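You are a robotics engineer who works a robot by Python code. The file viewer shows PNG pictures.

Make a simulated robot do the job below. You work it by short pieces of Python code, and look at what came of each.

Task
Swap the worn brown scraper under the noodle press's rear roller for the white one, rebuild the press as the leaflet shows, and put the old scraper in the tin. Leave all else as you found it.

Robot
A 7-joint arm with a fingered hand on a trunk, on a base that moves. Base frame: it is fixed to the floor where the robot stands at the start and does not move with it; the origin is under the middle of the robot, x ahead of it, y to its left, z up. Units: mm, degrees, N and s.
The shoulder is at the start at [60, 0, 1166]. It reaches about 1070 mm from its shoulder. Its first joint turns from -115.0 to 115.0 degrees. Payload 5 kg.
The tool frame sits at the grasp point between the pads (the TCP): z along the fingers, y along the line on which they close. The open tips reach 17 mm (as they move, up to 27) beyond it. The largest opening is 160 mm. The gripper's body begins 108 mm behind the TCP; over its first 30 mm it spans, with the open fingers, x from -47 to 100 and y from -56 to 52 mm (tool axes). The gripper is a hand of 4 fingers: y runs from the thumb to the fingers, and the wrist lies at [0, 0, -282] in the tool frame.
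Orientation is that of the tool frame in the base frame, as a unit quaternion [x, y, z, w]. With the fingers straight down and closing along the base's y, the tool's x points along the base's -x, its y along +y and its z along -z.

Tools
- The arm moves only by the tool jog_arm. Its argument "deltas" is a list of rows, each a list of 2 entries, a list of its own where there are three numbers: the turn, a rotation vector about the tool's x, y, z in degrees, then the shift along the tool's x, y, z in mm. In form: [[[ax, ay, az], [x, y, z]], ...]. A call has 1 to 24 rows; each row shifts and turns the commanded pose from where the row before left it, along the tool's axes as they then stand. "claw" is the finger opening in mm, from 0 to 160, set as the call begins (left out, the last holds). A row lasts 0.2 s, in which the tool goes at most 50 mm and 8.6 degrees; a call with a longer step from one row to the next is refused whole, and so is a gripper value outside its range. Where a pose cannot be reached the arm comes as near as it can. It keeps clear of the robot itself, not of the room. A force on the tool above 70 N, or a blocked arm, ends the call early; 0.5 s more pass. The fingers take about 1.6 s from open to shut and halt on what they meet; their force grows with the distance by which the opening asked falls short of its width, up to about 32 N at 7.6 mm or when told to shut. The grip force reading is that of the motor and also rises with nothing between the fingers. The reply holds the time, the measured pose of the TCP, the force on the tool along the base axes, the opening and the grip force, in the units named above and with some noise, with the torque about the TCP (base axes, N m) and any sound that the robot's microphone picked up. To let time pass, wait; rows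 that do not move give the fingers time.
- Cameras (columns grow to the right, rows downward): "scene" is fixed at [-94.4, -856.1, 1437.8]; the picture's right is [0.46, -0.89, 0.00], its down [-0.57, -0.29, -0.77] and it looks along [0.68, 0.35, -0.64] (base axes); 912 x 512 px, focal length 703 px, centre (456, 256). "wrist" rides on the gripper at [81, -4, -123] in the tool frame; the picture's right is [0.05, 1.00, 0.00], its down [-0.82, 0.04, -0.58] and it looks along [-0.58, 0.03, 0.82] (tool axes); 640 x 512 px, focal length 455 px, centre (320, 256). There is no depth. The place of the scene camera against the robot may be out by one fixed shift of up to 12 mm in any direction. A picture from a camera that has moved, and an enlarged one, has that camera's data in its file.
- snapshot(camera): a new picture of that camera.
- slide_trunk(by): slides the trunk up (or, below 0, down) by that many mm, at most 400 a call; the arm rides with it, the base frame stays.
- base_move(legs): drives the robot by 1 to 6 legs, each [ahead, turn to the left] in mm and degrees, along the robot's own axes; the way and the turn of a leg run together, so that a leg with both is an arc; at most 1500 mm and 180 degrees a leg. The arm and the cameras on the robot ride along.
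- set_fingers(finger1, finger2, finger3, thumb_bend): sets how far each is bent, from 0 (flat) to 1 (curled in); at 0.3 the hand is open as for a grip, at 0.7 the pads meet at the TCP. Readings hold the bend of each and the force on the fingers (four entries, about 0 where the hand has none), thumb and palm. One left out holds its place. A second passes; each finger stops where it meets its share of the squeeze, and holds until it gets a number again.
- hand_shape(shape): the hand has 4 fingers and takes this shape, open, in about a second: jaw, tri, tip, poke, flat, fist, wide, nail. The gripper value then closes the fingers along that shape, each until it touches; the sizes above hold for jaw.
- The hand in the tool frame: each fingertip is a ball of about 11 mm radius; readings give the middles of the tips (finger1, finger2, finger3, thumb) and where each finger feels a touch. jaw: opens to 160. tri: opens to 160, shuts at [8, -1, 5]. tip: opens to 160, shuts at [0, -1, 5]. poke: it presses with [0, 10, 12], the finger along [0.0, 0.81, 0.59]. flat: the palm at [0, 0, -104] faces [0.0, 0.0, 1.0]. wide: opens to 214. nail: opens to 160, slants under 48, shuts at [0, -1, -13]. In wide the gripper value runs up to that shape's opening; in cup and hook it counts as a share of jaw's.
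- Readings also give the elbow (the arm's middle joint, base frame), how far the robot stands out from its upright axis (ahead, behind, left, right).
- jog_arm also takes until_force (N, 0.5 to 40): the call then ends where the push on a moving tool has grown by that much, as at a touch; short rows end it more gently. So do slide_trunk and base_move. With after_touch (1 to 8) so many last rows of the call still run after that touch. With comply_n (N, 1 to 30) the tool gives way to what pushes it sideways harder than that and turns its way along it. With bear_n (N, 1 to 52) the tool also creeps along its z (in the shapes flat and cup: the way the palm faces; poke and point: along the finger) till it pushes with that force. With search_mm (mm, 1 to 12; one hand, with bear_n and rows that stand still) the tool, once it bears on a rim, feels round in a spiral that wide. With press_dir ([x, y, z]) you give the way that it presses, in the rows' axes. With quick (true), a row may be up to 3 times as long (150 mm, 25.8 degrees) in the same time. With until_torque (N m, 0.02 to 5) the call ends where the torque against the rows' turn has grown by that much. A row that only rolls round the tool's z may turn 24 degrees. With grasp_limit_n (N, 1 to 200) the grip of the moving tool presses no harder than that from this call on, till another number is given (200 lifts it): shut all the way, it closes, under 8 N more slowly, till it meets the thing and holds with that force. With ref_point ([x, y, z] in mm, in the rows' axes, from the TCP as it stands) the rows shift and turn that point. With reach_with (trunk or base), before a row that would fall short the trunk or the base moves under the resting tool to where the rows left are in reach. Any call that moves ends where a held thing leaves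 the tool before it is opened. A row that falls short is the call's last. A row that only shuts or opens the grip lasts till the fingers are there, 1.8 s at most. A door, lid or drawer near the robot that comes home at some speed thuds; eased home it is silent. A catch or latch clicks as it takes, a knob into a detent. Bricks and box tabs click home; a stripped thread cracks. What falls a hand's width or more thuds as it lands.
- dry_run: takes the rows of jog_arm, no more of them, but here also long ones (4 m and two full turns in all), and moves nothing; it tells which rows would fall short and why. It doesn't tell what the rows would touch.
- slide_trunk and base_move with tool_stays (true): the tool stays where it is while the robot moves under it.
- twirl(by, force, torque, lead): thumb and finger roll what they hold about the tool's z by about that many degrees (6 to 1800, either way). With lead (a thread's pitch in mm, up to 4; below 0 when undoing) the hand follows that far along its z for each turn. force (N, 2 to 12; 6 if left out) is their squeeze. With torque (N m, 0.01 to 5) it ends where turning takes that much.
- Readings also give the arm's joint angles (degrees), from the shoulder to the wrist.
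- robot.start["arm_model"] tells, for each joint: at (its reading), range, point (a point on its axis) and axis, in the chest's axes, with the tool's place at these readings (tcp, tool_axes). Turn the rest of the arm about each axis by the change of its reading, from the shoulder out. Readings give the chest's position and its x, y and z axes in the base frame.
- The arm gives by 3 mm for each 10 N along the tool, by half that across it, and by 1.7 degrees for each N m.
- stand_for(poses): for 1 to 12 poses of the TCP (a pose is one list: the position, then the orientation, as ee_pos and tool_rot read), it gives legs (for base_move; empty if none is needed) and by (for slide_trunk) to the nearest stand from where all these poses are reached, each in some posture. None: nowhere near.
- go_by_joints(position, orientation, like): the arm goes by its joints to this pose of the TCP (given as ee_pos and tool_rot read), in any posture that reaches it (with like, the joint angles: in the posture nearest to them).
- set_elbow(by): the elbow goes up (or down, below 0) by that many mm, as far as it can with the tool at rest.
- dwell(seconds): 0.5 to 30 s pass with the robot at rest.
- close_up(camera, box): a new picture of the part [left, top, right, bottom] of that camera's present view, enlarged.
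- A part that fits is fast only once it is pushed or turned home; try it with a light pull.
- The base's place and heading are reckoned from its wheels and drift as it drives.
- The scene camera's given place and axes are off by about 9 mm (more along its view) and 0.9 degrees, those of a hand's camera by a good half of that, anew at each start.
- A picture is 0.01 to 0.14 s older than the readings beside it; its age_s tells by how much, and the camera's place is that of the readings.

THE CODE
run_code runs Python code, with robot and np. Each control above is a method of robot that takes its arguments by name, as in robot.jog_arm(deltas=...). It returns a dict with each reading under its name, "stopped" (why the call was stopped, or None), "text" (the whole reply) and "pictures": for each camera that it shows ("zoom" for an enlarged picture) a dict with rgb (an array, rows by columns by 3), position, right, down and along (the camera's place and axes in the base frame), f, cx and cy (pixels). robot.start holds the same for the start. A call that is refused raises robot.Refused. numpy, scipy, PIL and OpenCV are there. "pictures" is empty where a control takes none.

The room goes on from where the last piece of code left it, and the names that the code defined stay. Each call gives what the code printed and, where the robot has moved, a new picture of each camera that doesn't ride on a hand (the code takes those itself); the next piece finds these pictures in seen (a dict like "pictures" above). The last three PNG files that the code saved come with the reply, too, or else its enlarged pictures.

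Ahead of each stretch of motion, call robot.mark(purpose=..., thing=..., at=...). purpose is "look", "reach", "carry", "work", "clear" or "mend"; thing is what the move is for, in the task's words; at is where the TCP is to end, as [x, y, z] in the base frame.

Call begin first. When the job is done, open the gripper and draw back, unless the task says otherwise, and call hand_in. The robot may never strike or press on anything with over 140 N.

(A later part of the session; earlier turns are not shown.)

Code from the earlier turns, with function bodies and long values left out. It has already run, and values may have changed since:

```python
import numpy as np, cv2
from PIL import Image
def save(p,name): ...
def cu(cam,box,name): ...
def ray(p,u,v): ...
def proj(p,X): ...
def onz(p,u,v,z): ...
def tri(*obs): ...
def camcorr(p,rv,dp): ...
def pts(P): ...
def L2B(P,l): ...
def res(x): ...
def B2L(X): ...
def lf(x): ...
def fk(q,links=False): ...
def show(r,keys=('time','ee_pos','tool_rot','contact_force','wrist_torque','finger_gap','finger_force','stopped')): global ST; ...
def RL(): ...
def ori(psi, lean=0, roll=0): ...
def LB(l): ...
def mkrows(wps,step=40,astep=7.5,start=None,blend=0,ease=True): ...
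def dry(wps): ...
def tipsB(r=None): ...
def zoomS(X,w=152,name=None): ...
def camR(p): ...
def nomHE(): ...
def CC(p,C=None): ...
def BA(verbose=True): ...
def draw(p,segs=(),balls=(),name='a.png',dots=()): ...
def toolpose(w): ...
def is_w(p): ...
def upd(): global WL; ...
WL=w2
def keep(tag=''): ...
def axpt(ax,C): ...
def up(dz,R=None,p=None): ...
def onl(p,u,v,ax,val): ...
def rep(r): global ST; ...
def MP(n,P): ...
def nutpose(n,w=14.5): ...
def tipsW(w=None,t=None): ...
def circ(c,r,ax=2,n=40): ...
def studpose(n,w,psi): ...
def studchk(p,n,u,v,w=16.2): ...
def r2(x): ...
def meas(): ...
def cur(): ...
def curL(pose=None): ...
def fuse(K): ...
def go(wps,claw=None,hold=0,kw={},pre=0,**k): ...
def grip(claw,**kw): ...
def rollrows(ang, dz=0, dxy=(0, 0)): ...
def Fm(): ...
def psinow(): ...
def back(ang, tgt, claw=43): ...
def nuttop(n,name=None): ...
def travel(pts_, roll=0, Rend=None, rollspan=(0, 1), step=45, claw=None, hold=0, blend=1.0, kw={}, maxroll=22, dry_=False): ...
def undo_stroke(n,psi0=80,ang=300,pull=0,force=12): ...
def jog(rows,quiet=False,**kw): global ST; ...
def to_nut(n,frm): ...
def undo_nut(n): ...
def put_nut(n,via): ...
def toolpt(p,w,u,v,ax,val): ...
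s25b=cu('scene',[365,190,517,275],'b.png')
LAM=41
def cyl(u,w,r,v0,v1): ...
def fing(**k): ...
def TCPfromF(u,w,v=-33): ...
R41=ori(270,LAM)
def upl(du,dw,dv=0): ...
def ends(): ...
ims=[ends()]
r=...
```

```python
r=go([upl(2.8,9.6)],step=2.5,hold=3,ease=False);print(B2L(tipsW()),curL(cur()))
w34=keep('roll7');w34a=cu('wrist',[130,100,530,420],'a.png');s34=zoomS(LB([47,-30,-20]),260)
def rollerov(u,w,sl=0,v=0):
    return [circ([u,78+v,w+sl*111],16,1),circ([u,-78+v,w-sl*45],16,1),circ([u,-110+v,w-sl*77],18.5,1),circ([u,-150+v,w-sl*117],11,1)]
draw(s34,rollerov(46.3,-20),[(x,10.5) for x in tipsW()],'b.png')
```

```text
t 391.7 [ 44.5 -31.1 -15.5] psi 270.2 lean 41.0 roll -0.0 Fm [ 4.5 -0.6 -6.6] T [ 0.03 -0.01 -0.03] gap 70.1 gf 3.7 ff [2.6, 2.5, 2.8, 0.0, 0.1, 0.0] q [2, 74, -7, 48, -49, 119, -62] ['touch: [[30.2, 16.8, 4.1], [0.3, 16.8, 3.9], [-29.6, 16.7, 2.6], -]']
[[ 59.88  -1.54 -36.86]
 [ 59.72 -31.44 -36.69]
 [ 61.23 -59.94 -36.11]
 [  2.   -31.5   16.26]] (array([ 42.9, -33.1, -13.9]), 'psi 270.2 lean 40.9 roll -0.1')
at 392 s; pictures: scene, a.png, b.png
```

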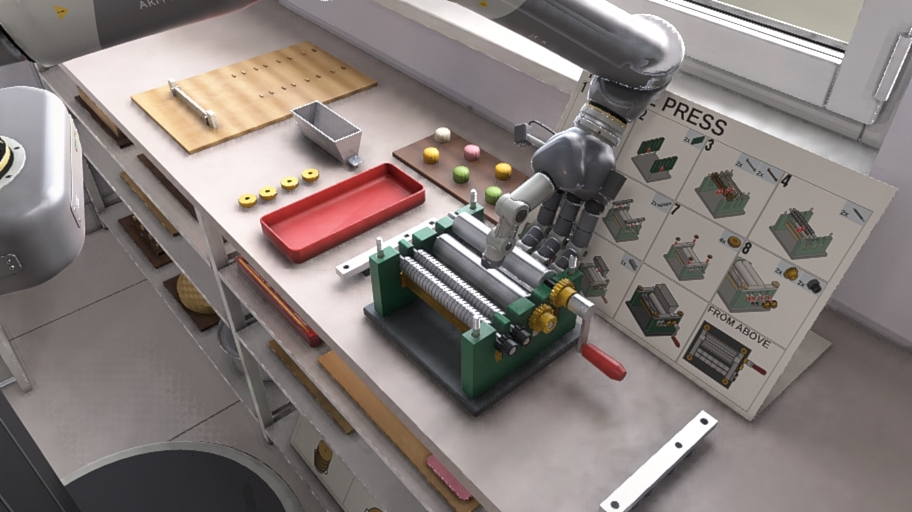

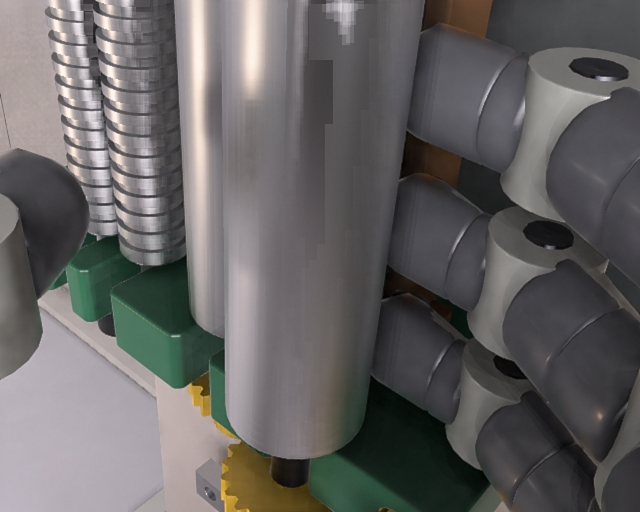

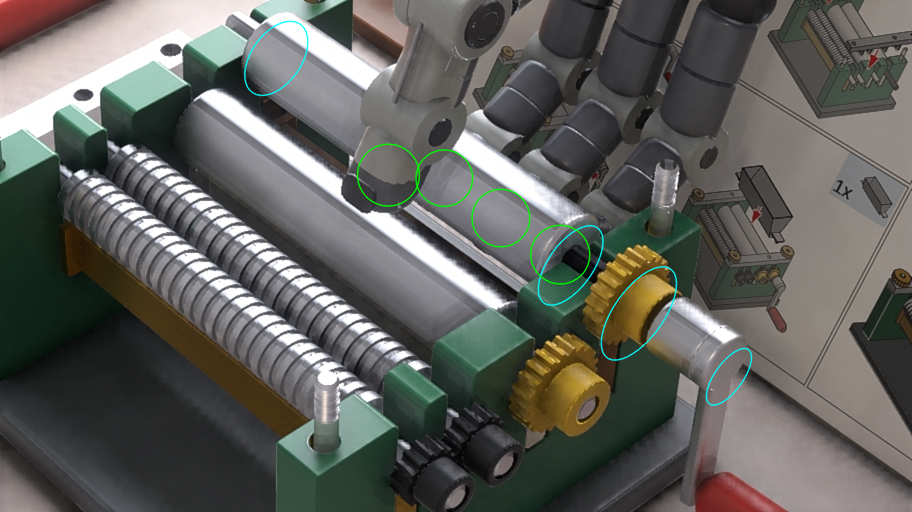

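```python
r=go([upl(2.3,0)],step=1.2,hold=1,ease=False)
fing(thumb_bend=0.72)
print(B2L(tipsW()))
w35=keep('roll8');w35a=cu('wrist',[130,100,530,420],'a.png');s35=zoomS(LB([47,-30,-20]),260)
draw(s35,rollerov(46.3,-17),[],'b.png')
```

```text
t 392.4 [ 46.8 -32.7 -14.4] psi 270.1 lean 40.9 roll 0.0 F [ 2.7  1.  -5.4] T [0.01 0.   0.  ] gap 69.6 gf 3.1 ff [2.1, 2.1, 2.0, 0.1, 0.0, 0.0] q [2, 74, -7, 47, -49, 120, -62] ['touch: [[30.2, 15.8, 5.2], [-0.1, 15.7, 5.5], [-30.0, 16.0, 4.4], -]']
t 393.7 [ 46.7 -33.  -14. ] psi 270.0 lean 40.9 roll 0.0 Fm [ 4.7 -0.5 -5.2] T [-0.01 -0.03  0.01] gap 41.6 gf 19.4 ff [7.5, 7.9, 6.5, 0.0, 17.2, 0.1] q [2, 74, -7, 47, -49, 120, -62] ['touch: [[30.3, 25.2, 8.9], [0.4, 25.1, 9.4], [-29.9, 25.8, 10.0], [0.1, -5.0, 6.6]]']
bend [0.58, 0.58, 0.58, 0.7] tips [[30.3, 33.3, 7.4], [0.1, 32.8, 7.4], [-29.9, 34.2, 9.6], [0.3, -15.0, 4.9]]
[[ 67.65  -3.17 -41.13]
 [ 67.28 -33.37 -40.81]
 [ 66.9  -63.37 -43.4 ]
 [ 32.74 -33.19  -7.67]]
at 394 s; pictures: scene, a.png, b.png
```

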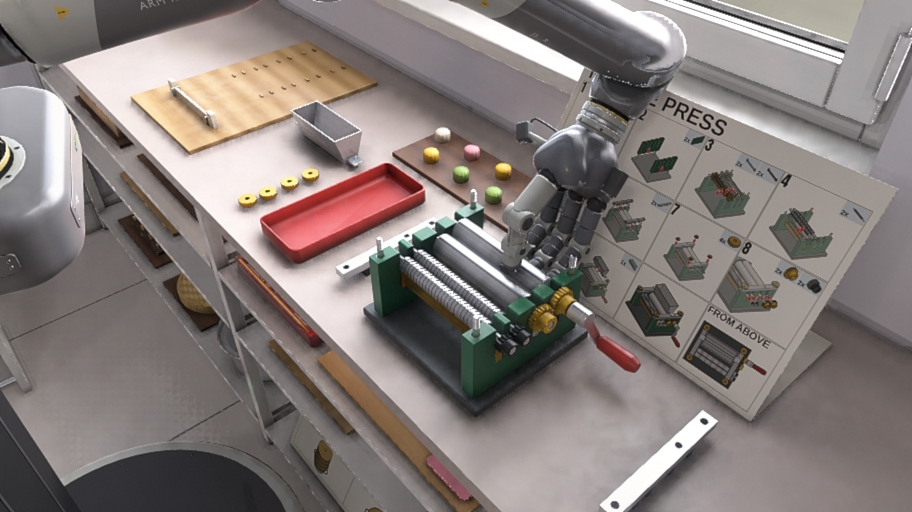

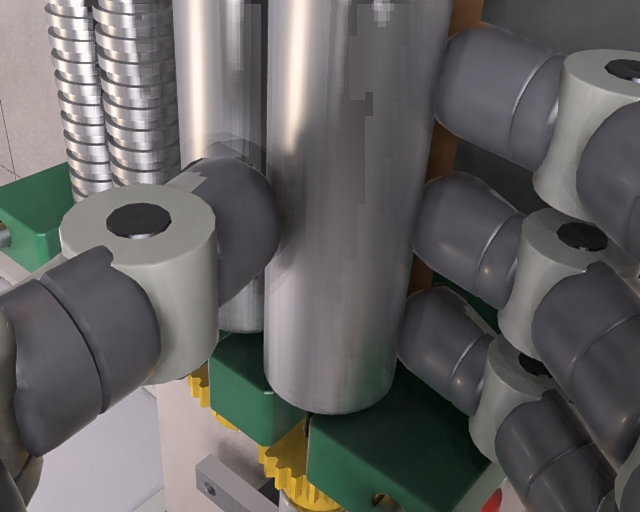

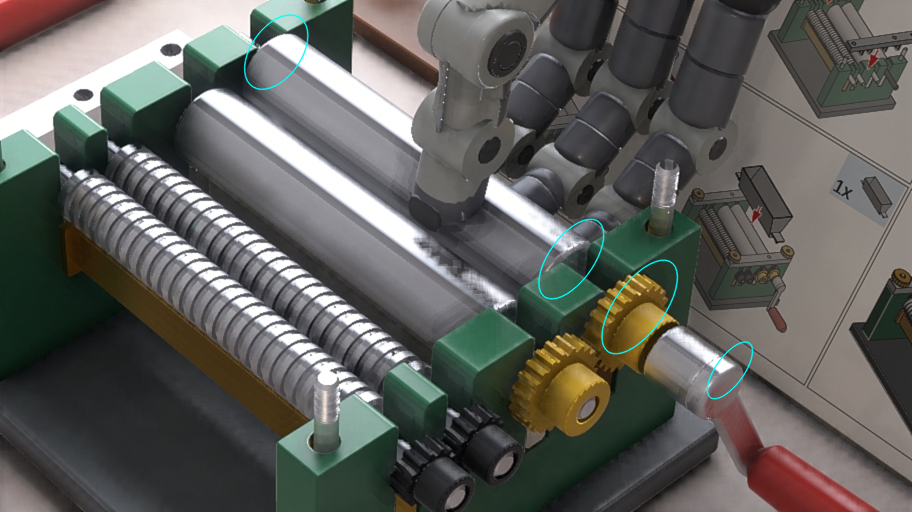

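```python
robot.mark(purpose='mend',thing='rear roller',at=cur()[0].tolist())
fing(thumb_bend=0.58)
print(B2L(tipsW()))
w35a=cu('wrist',[130,100,530,420],'a.png');s35=zoomS(LB([47,-30,-20]),260)
draw(s35,rollerov(46.3,-17),[],'b.png')
```

```text
t 394.6 [ 50.2 -33.  -14.6] psi 269.7 lean 40.6 roll -0.1 Fm [ 9.  -0.7 -7.5] T [-0.16 -0.19 -0.22] gap 59.5 gf 8.0 ff [8.3, 7.5, 0.1, 0.1, 0.1, 0.0] q [2, 74, -7, 47, -49, 120, -62] ['touch: [[30.4, 20.3, 9.1], [0.4, 22.3, 9.0], -, -]']
bend [0.61, 0.61, 0.58, 0.56] tips [[30.1, 27.8, 6.3], [-0.3, 28.9, 6.8], [-29.9, 34.2, 9.6], [0.0, -39.0, 3.4]]
[[ 67.61  -3.29 -37.19]
 [ 68.01 -33.7  -38.18]
 [ 70.1  -63.32 -43.67]
 [ 18.71 -33.07   8.63]]
at 395 s; pictures: scene, a.png, b.png
```

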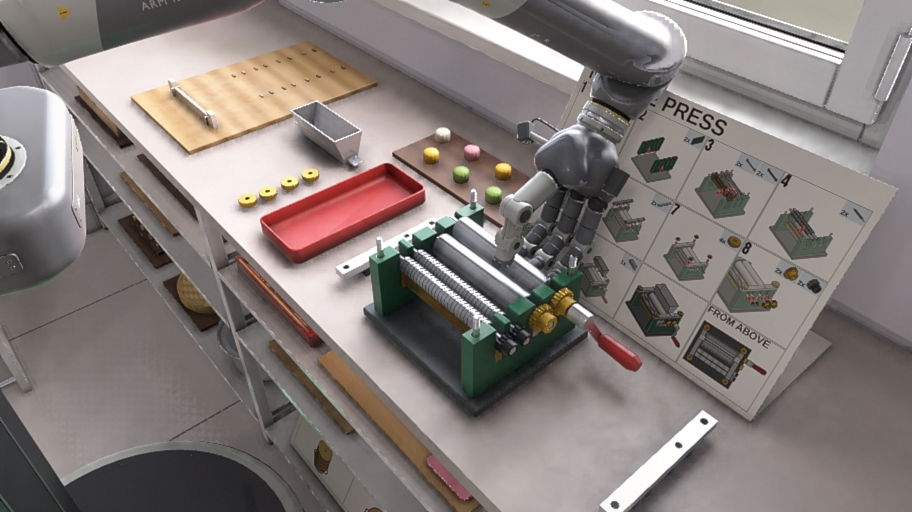

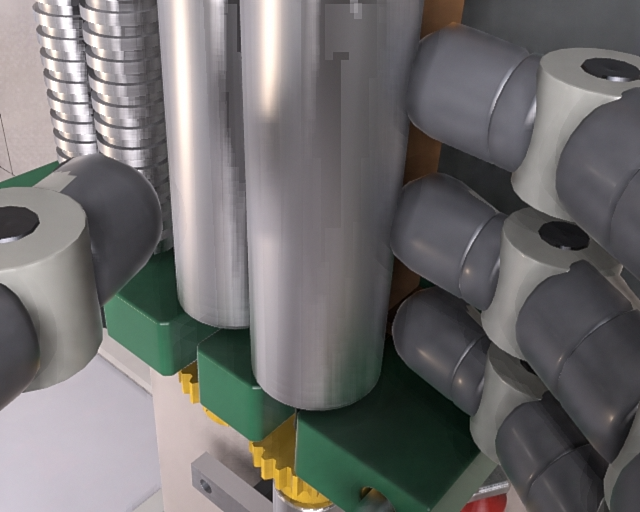

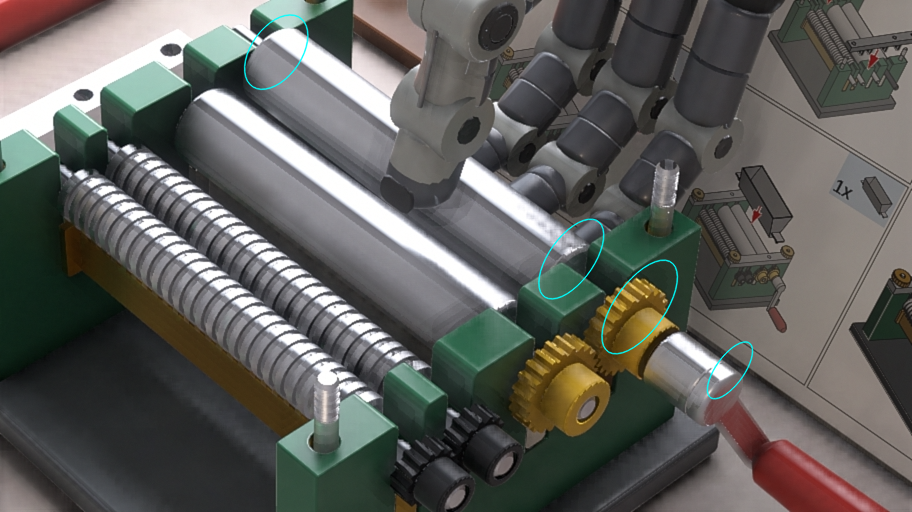

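```python
r=go([upl(2.0,-8)],step=3,ease=False)
fing(finger1=0.62,finger2=0.62,finger3=0.62,thumb_bend=0.49)
print(B2L(tipsW()),curL(cur()))
r=go([(LB([47.5,-32,-30]),R41),(LB([45.3,-32,-32]),R41)],step=3,hold=2,ease=False)
print(B2L(tipsW()),curL(cur()))
s35=zoomS(LB([47,-30,-20]),260);draw(s35,rollerov(46.3,-34),[],'b.png')
```

```text
t 395.6 [ 51.4 -33.2 -23.4] psi 269.7 lean 40.7 roll -0.1 F [ 8.9 -1.2 -6.6] T [-0.1  -0.09 -0.16] gap 56.1 gf 5.6 ff [5.6, 5.3, 0.0, 0.0, 0.0, 0.0] q [2, 76, -7, 45, -49, 120, -62] ['touch: [[30.2, 15.4, 7.0], [-0.5, 15.3, 6.0], -, -]']
t 396.9 [ 51.1 -32.8 -23. ] psi 270.4 lean 40.8 roll -0.1 Fm [ 6.5 -0.6 -5.1] T [ 0.06 -0.15 -0.05] gap 69.7 gf 7.7 ff [4.7, 5.0, 5.4, 0.1, 0.0, 0.0] q [2, 76, -7, 45, -49, 120, -63] ['touch: [[30.0, 15.9, 7.7], [-0.1, 16.8, 8.3], [-29.7, 17.6, 7.6], -]']
bend [0.63, 0.63, 0.63, 0.49] tips [[30.2, 24.9, 7.7], [-0.1, 25.5, 7.6], [-29.9, 24.8, 6.6], [-0.2, -54.4, 3.2]]
[[ 65.77  -2.79 -44.9 ]
 [ 66.46 -33.08 -45.28]
 [ 66.75 -62.88 -44.13]
 [  8.83 -33.62  10.24]] (array([ 47.2, -33.1, -21.9]), 'psi 270.2 lean 40.9 roll -0.1')
t 398.8 [ 44.6 -31.9 -31.5] psi 270.1 lean 40.9 roll -0.1 Fm [ 6.4  0.1 -1.6] T [-0.02 -0.01  0.01] gap 72.3 gf 0.1 ff [0.1, 0.2, 0.3, 0.0, 0.1, 0.0] q [2, 76, -7, 46, -49, 118, -61] ['stopped in row 6: the held thing left the tool; the commanded pose is now the measured one']
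[[ 61.81  -2.44 -54.08]
 [ 61.21 -32.74 -53.49]
 [ 61.61 -62.64 -54.96]
 [  1.87 -32.43   1.87]] (array([ 44.6, -31.9, -31.5]), 'psi 270.1 lean 40.9 roll -0.1')
at 399 s; pictures: scene, b.png
```

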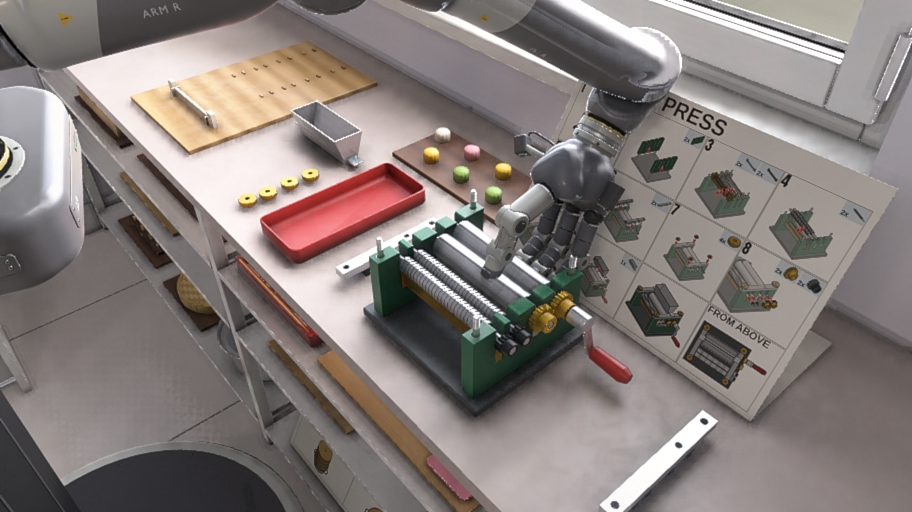

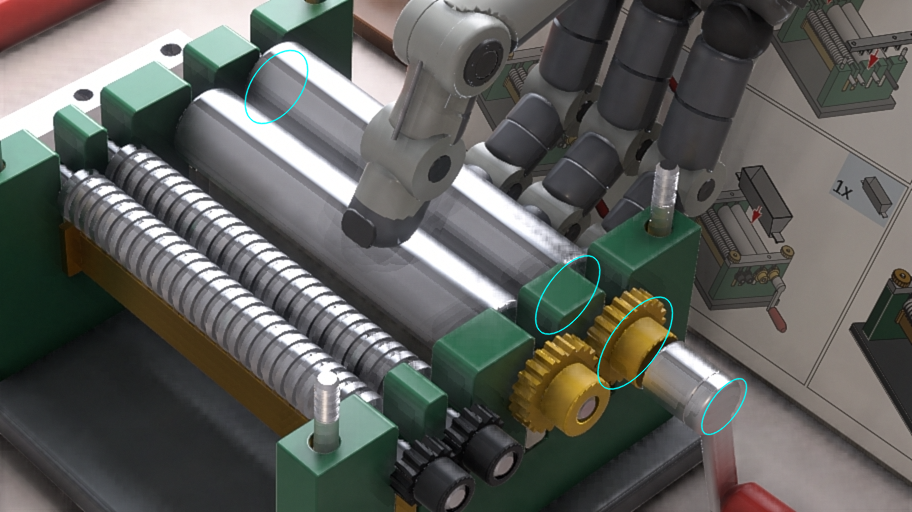

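```python
a=cu('scene',[365,190,517,275],'a.png')
Image.fromarray(np.hstack([np.asarray(s25b['rgb'])[120:420,380:800],np.asarray(a['rgb'])[120:420,380:800]]).astype(np.uint8)).save('b.png')
save(WL,'c.png');print(ST['contact_force'])
```

```text
[0.1, 0.3, -0.7]
at 399 s; pictures: a.png, b.png, c.png
```

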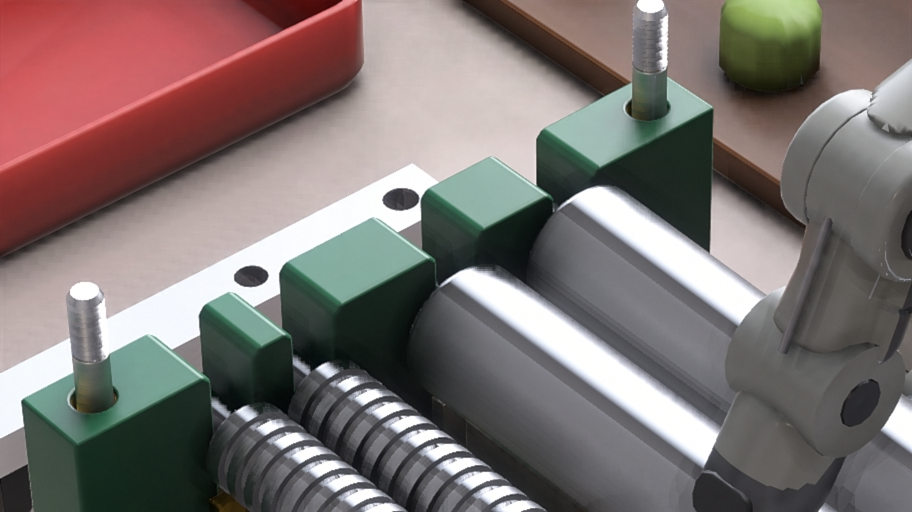

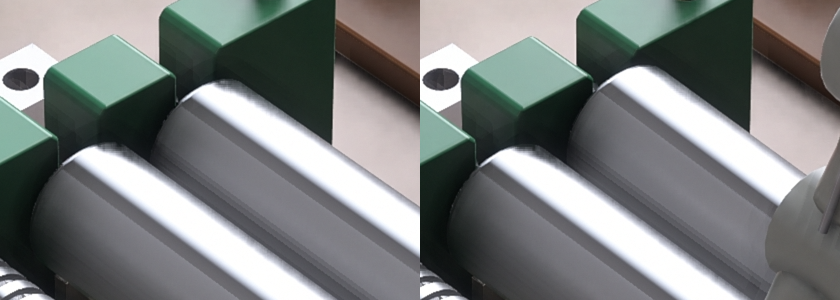

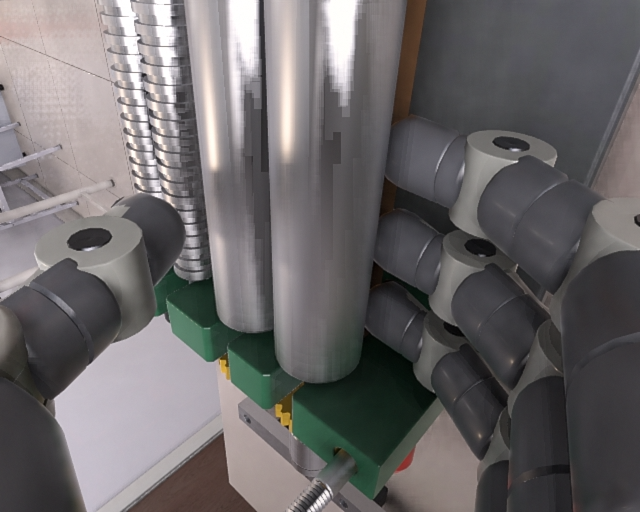

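```python
robot.mark(purpose='carry',thing='rear roller',at=LB([44,-33,-14]).tolist())
r=go([(LB([41.8,-34,-26.5]),R41),(LB([42.3,-34,-21]),R41),(LB([43.8,-34,-14.5]),R41)],step=2.5,hold=2,ease=False)
print(B2L(tipsW()),ST['fingertips'])
s36=zoomS(LB([47,-30,-20]),260);draw(s36,rollerov(46,-17),[],'b.png');cu('wrist',[130,100,530,420],'a.png')
```

```text
t 401.0 [ 44.8 -33.1 -16.6] psi 270.5 lean 40.9 roll -0.1 Fm [ 6.6  0.9 -8.5] T [ 0.06 -0.02  0.1 ] gap 70.5 gf 5.1 ff [2.5, 3.3, 5.0, 0.0, 0.0, 0.1] q [2, 74, -7, 47, -49, 119, -62] ['touch: [[30.0, 16.5, 3.3], [-0.1, 16.8, 2.5], [-29.6, 17.2, 2.1], -]']
[[ 60.69  -3.62 -37.83]
 [ 59.44 -33.13 -37.29]
 [ 60.71 -62.82 -37.34]
 [  2.03 -34.04  16.48]] [[29.7, 25.7, 5.7], [0.2, 24.2, 6.2], [-29.5, 25.0, 5.5], [-0.2, -54.4, 3.2]]
at 401 s; pictures: scene, b.png, a.png
```

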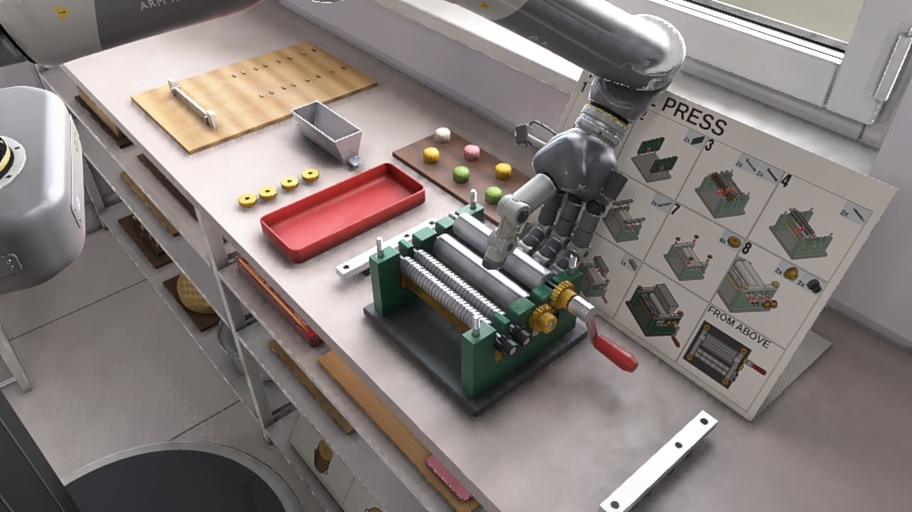

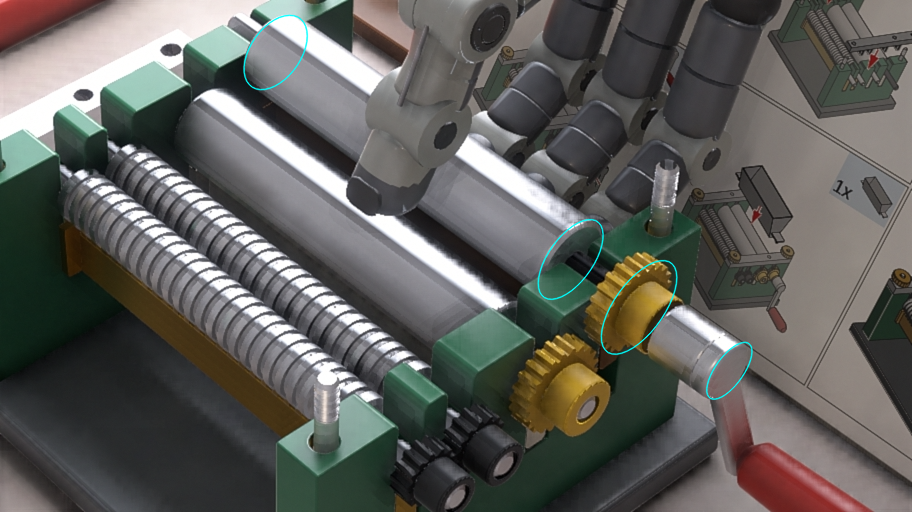

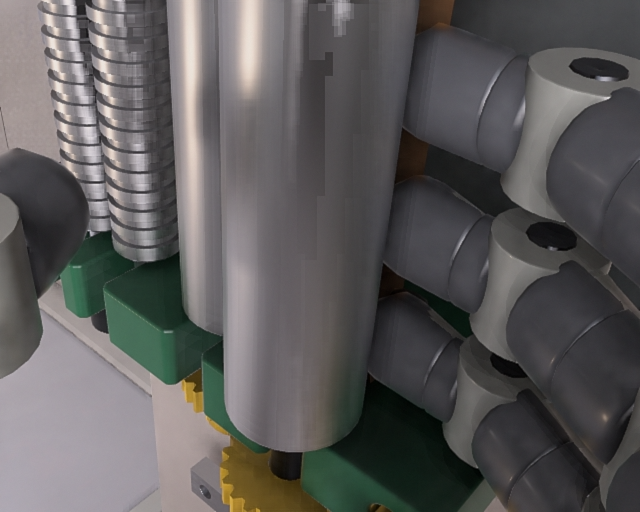

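```python
r=go([upl(2.0,0)],step=2,ease=False)
fing(finger1=0.68,finger2=0.68,finger3=0.68,thumb_bend=0.665)
print(B2L(tipsW()))
w37=keep('roll9');w37a=cu('wrist',[130,100,530,420],'a.png');s37=zoomS(LB([47,-30,-20]),260);draw(s37,rollerov(46,-17),[],'b.png')
```

```text
t 401.4 [ 46.1 -33.  -15.7] psi 270.4 lean 40.9 roll -0.0 F [ 3.8  0.3 -8.4] T [0.08 0.05 0.1 ] gap 69.9 gf 4.9 ff [1.9, 2.9, 4.4, 0.0, 0.0, 0.1] q [2, 74, -7, 47, -49, 120, -63] ['touch: [[29.4, 15.9, 3.3], [0.1, 16.0, 3.4], [-30.1, 16.8, 3.8], -]']
t 402.3 [ 48.8 -33.9 -16. ] psi 270.3 lean 40.7 roll -0.1 Fm [ 5.5  0.6 -5.5] T [ 0.03 -0.09  0.  ] gap 43.7 gf 9.8 ff [4.6, 5.0, 4.8, 0.0, 5.7, 0.0] q [2, 74, -7, 46, -49, 120, -63] ['touch: [[29.9, 16.3, 7.8], [-0.1, 16.9, 7.5], [-29.9, 15.8, 6.9], [0.4, -15.1, 5.1]]']
bend [0.62, 0.62, 0.62, 0.65] tips [[30.1, 24.0, 11.0], [0.3, 23.5, 9.2], [-29.9, 23.2, 10.7], [0.2, -26.2, 5.6]]
[[ 60.24  -3.81 -40.43]
 [ 61.14 -33.61 -38.81]
 [ 60.03 -63.81 -39.81]
 [ 25.85 -33.9   -3.62]]
at 402 s; pictures: scene, a.png, b.png
```

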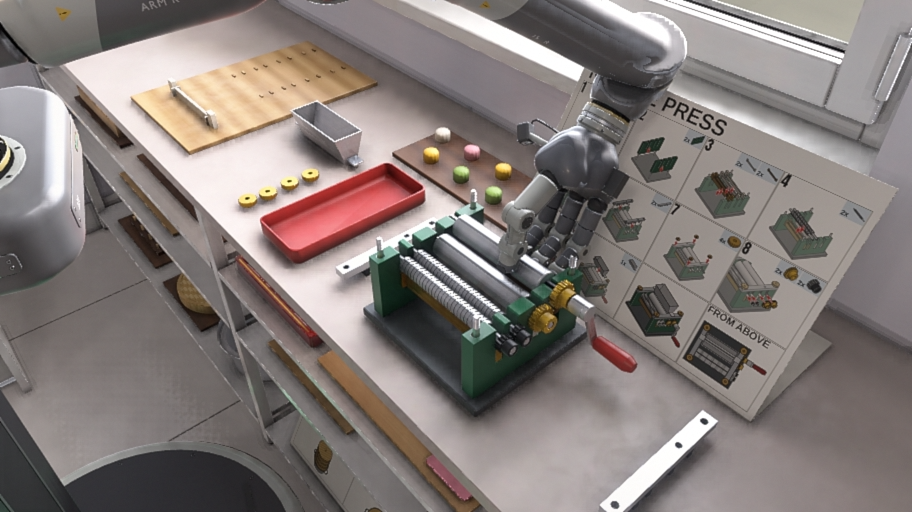

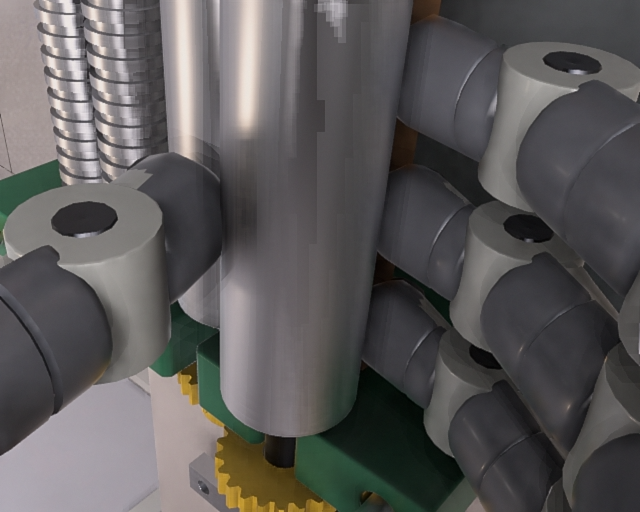

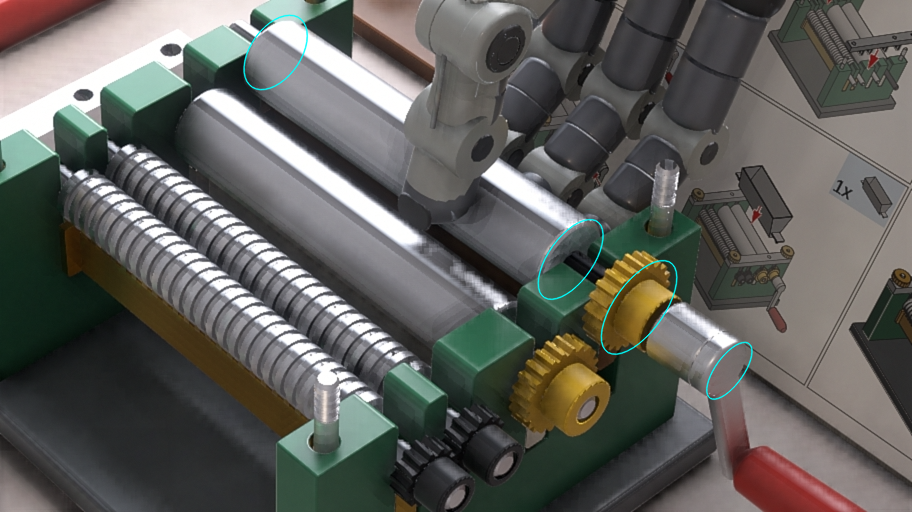

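```python
fing(thumb_bend=0.685)
print(B2L(tipsW()))
w37=keep('roll10');w37a=cu('wrist',[130,100,530,420],'a.png');s37=zoomS(LB([47,-30,-20]),260);draw(s37,rollerov(46,-17),[],'b.png')
```

```text
t 403.2 [ 46.4 -33.3 -16.1] psi 270.2 lean 40.9 roll -0.0 Fm [ 5.8  0.7 -4.1] T [ 0.03 -0.04  0.06] gap 42.6 gf 23.7 ff [8.5, 8.4, 8.4, 0.0, 22.4, 0.1] q [2, 74, -7, 47, -49, 120, -63] ['touch: [[29.6, 21.3, 8.2], [0.0, 20.7, 8.0], [-29.6, 20.4, 9.1], [0.3, -9.0, 7.1]]']
bend [0.6, 0.6, 0.6, 0.69] tips [[30.4, 28.8, 11.3], [-0.2, 29.3, 11.0], [-31.0, 28.2, 11.2], [-0.6, -20.3, 6.4]]
[[ 61.11  -2.32 -44.06]
 [ 61.75 -32.92 -44.16]
 [ 60.85 -63.73 -43.59]
 [ 27.31 -33.4   -8.17]]
at 403 s; pictures: scene, a.png, b.png
```

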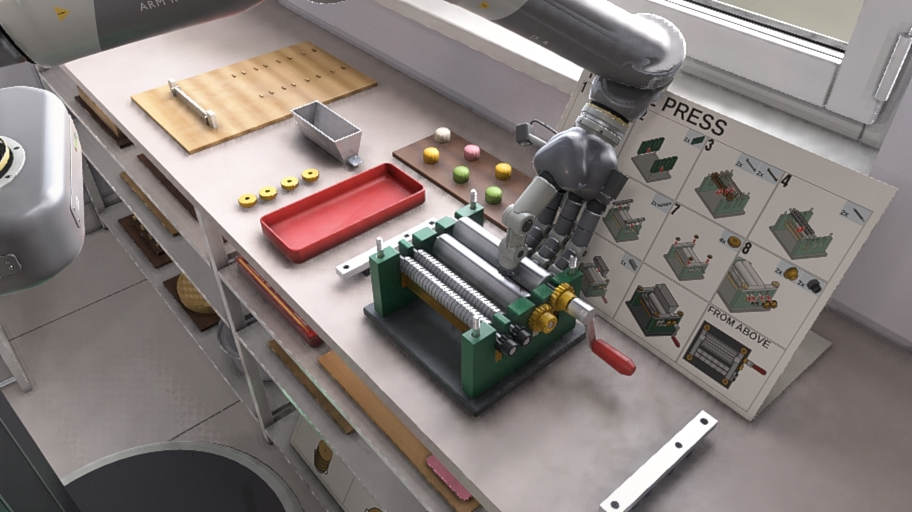

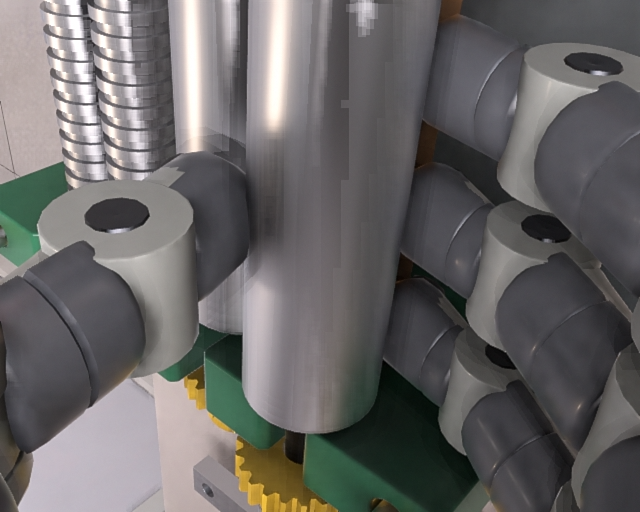

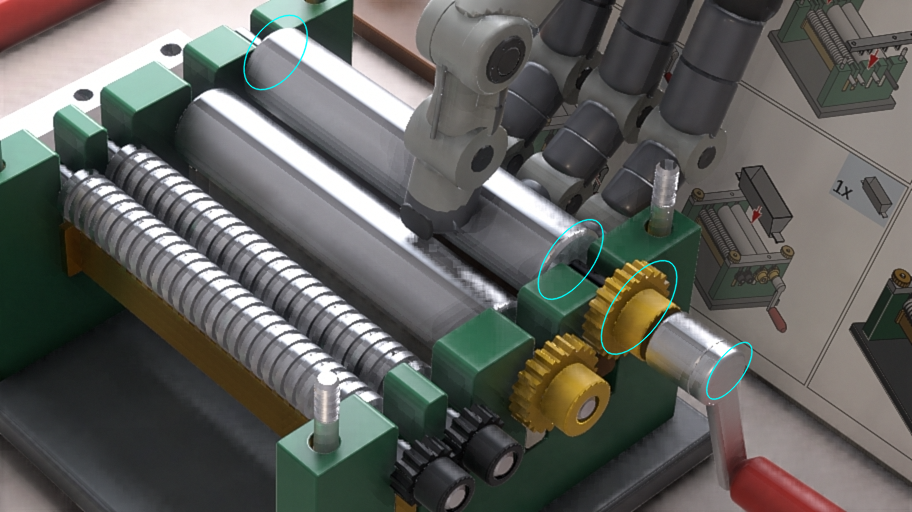

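```python
robot.mark(purpose='carry',thing='rear roller',at=LB([-66,-33,0]).tolist())
r=go([upl(1.8,6),upl(2.0,36)],step=4,hold=3,kw=dict(until_force=15))
print(B2L(tipsW()),ST['fingertips'])
w38=keep('roll11');w38a=cu('wrist',[130,100,530,420],'a.png');s38=zoomS(LB([47,-30,0]),260);draw(s38,rollerov(47,13),[],'b.png')
```

```text
t 406.2 [ 48.3 -34.5  21.2] psi 270.1 lean 41.0 roll -0.1 Fm [-0.4  1.  -5.6] T [0.07 0.04 0.02] gap 42.6 gf 24.3 ff [8.5, 8.6, 8.5, 0.1, 22.5, 0.0] q [2, 71, -8, 48, -51, 123, -66] ['touch: [[30.0, 22.4, 8.8], [-0.5, 21.7, 9.2], [-29.3, 20.8, 9.1], [0.0, -10.7, 5.3]]']
[[ 63.02  -4.73  -7.1 ]
 [ 63.79 -35.23  -7.1 ]
 [ 62.96 -64.83  -7.42]
 [ 30.4  -35.76  28.11]] [[30.3, 28.8, 11.5], [-0.2, 29.3, 11.0], [-29.8, 28.8, 11.8], [-0.6, -19.0, 6.3]]
at 406 s; pictures: scene, a.png, b.png
```

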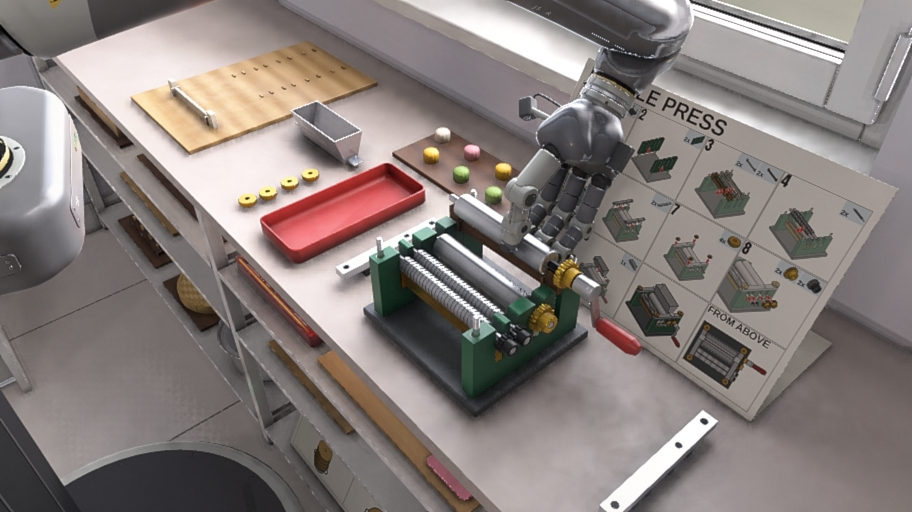

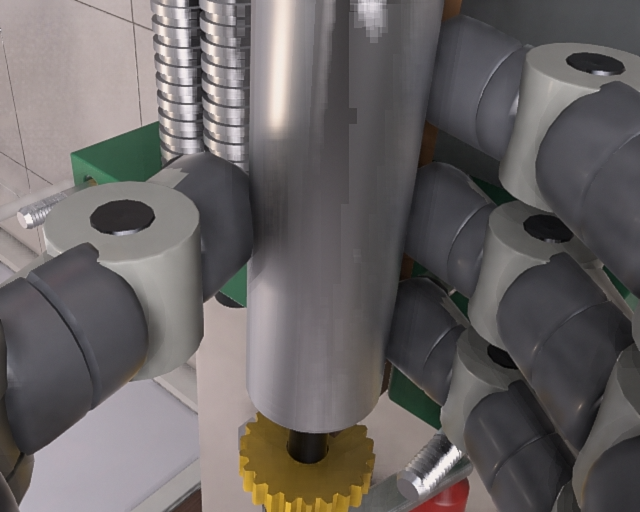

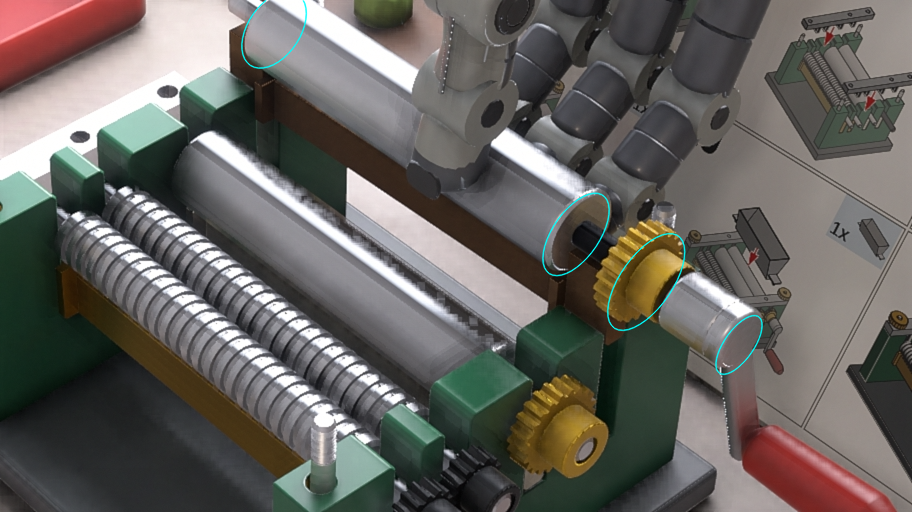

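```python
sa=zoomS(LB([47,85,0]),130,'a.png');sb=zoomS(LB([47,-85,0]),130,'b.png');wc=cu('wrist',[330,0,560,400],'c.png')
```

```text
at 406 s; pictures: a.png, b.png, c.png
```

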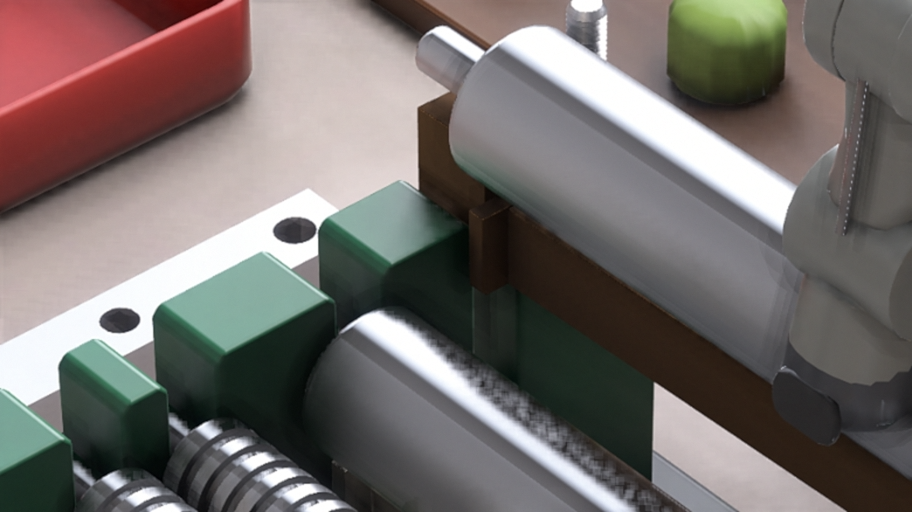

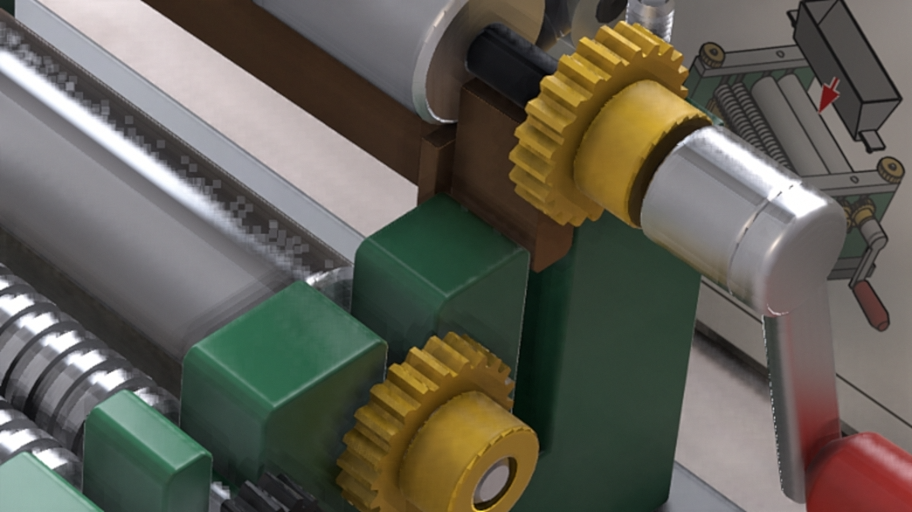

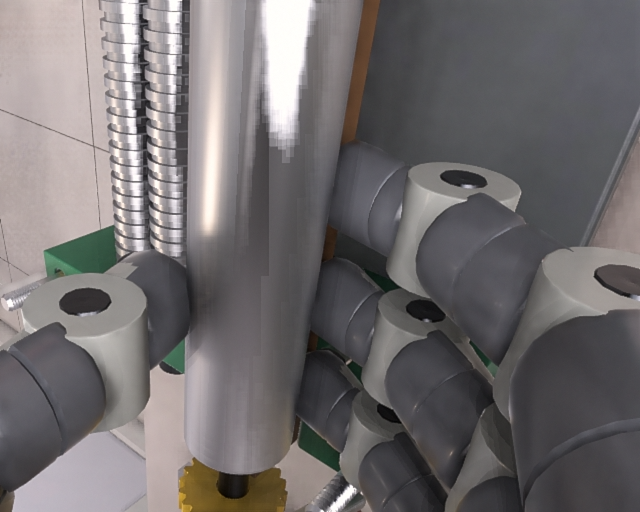

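```python
r=go([upl(5,1.5,-0.7)],step=1.8,hold=2,ease=False)
sa=zoomS(LB([47,85,0]),130,'a.png');sb=zoomS(LB([47,-85,0]),130,'b.png');wc=cu('wrist',[330,0,560,400],'c.png')
```

```text
t 407.5 [ 52.2 -34.1  21.8] psi 270.6 lean 41.2 roll -0.1 Fm [-4.1  3.2 -6.4] T [0.06 0.11 0.11] gap 42.6 gf 24.4 ff [8.2, 8.5, 8.8, 0.0, 23.2, 0.1] q [2, 72, -8, 46, -52, 125, -67] ['touch: [[30.1, 22.1, 8.9], [-0.5, 21.7, 8.9], [-29.9, 20.6, 9.2], [-0.6, -9.5, 6.0]]']
at 408 s; pictures: scene, a.png, b.png, c.png
```

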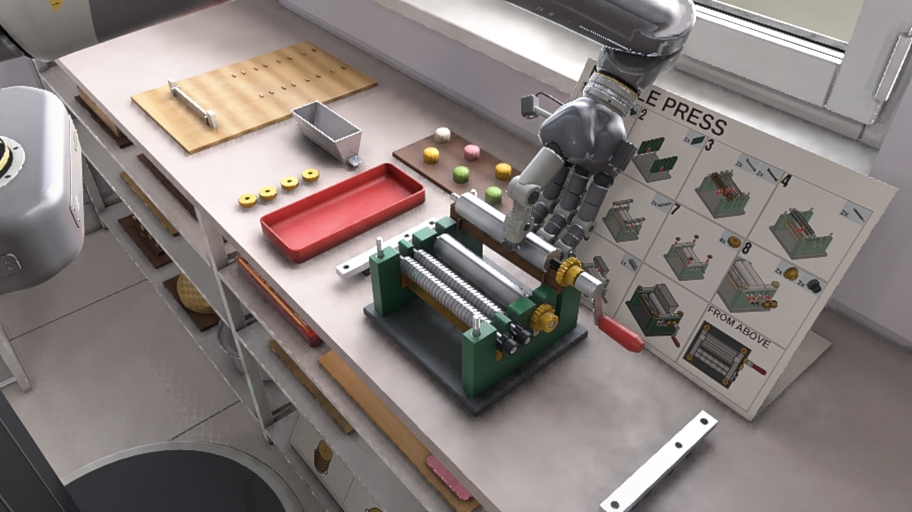

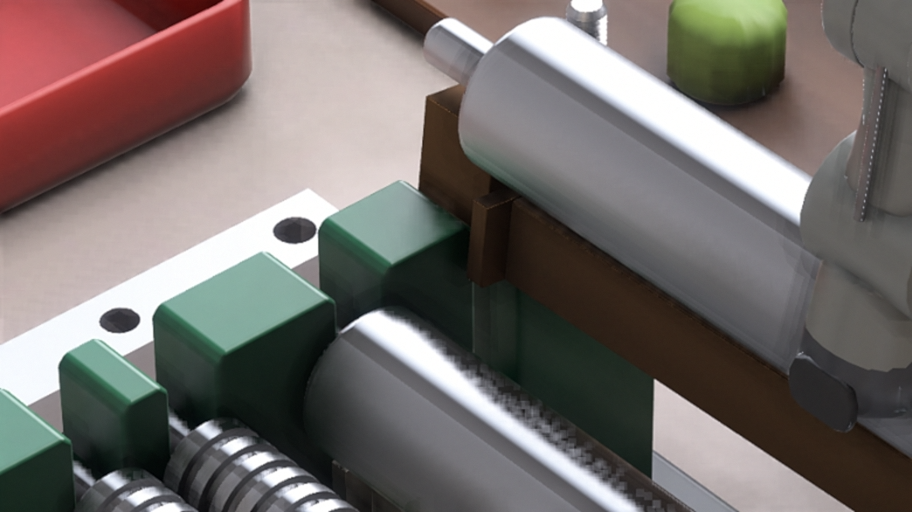

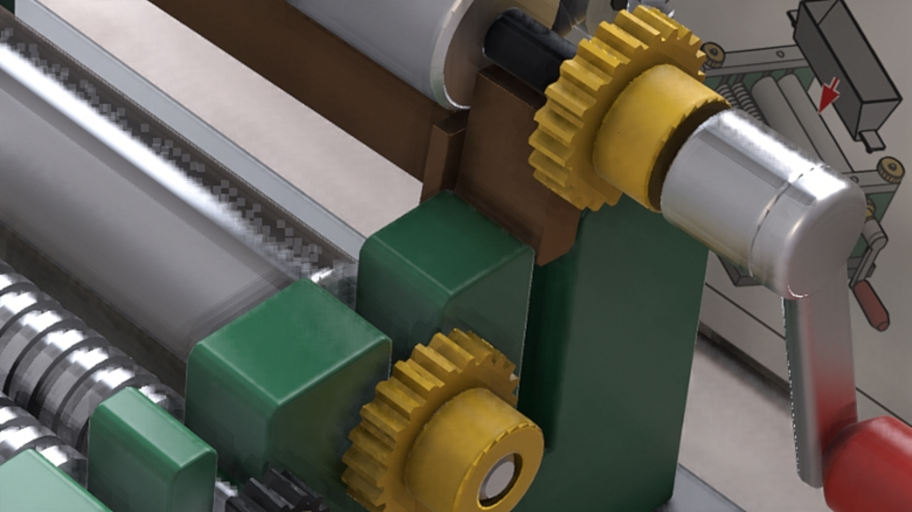

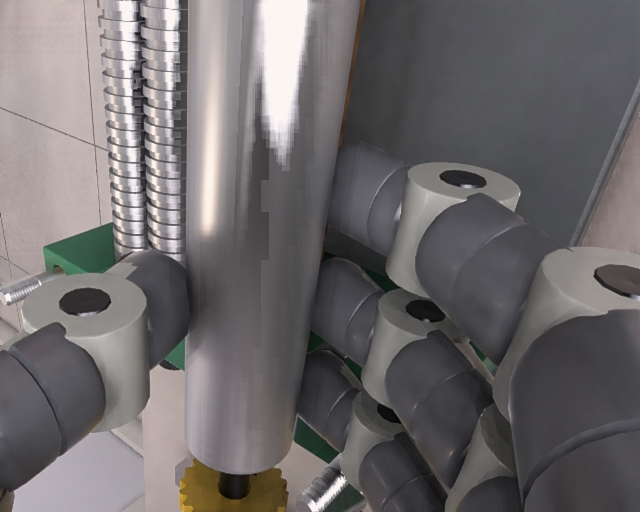

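```python
print('L journal end',onl(sa,441,42,1,100),onl(sa,441,42,0,52))
print('L block top outer front',onl(sa,427,97,1,99.7),'flange top front',onl(sa,487,209,1,77),'flange bottom front',onl(sa,483,288,1,77))
print('R block top inner front',onl(sb,478,72,1,-80),'bottom outer front',onl(sb,540,266,1,-100),'bottom outer rear',onl(sb,574,245,1,-100),'flange top front',onl(sb,447,133,1,-80))
print('crank end',onl(sb,822,237,1,-151))
draw(sa,rollerov(51.5,16.5)+[circ([51.5,100,16.5],5,1)],[],'a.png');draw(sb,rollerov(51.5,16.5),[],'b.png')
print(ST['text'])
```

```text
L journal end [ 49.47 100.    14.77] [ 52.   103.04  11.96]
L block top outer front [45.52 99.7   3.93] flange top front [41.02 77.   -7.71] flange bottom front [ 39.84  77.   -26.14]
R block top inner front [ 46.28 -80.     9.88] bottom outer front [  43.73 -100.    -19.39] bottom outer rear [  52.22 -100.    -19.71] flange top front [ 39.79 -80.    -0.15]
crank end [  50.2  -151.     19.21]
time: 407.5
ee_pos: [529.6, -623.3, 885.6]
tool_rot: [0.778, 0.52, -0.194, -0.294]
contact_force: [-2.5, 4.4, -6.9]
mean force: [-2.53, 4.58, -6.4]
wrist_torque: [0.1, 0.08, 0.11]
finger_gap: 42.6
finger_force: 24.4
shape: fingers
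bend: [0.59, 0.59, 0.59, 0.69]
finger forces: [8.2, 8.5, 8.8, 0.0, 23.2, 0.1]
fingertips: [[30.3, 28.8, 11.5], [-0.2, 29.3, 11.0], [-29.8, 28.8, 11.8], [-0.6, -19.0, 6.3]]
touch: [[30.1, 22.1, 8.9], [-0.5, 21.7, 8.9], [-29.9, 20.6, 9.2], [-0.6, -9.5, 6.0]]
joint angles: [1.5, 72.1, -8.5, 45.6, -51.7, 125.2, -67.3]
elbow: [451.9, -425.2, 1244.8]
joints allow a turn about the tool's z of: [290.0, -110.0]
trunk travel left (down, up): [-772.0, 218.0]
robot x, y, heading: [128.5, -130.9, -40.2]
stands out: [870.0, 302.0, 345.0, 345.0]
chest position: [126.1, -129.0, 1162.6]
chest axes: [[0.7639, -0.6454, -0.0002], [0.6454, 0.7639, -0.0001], [0.0002, 0.0, 1.0]]
at 408 s; pictures: a.png, b.png
```

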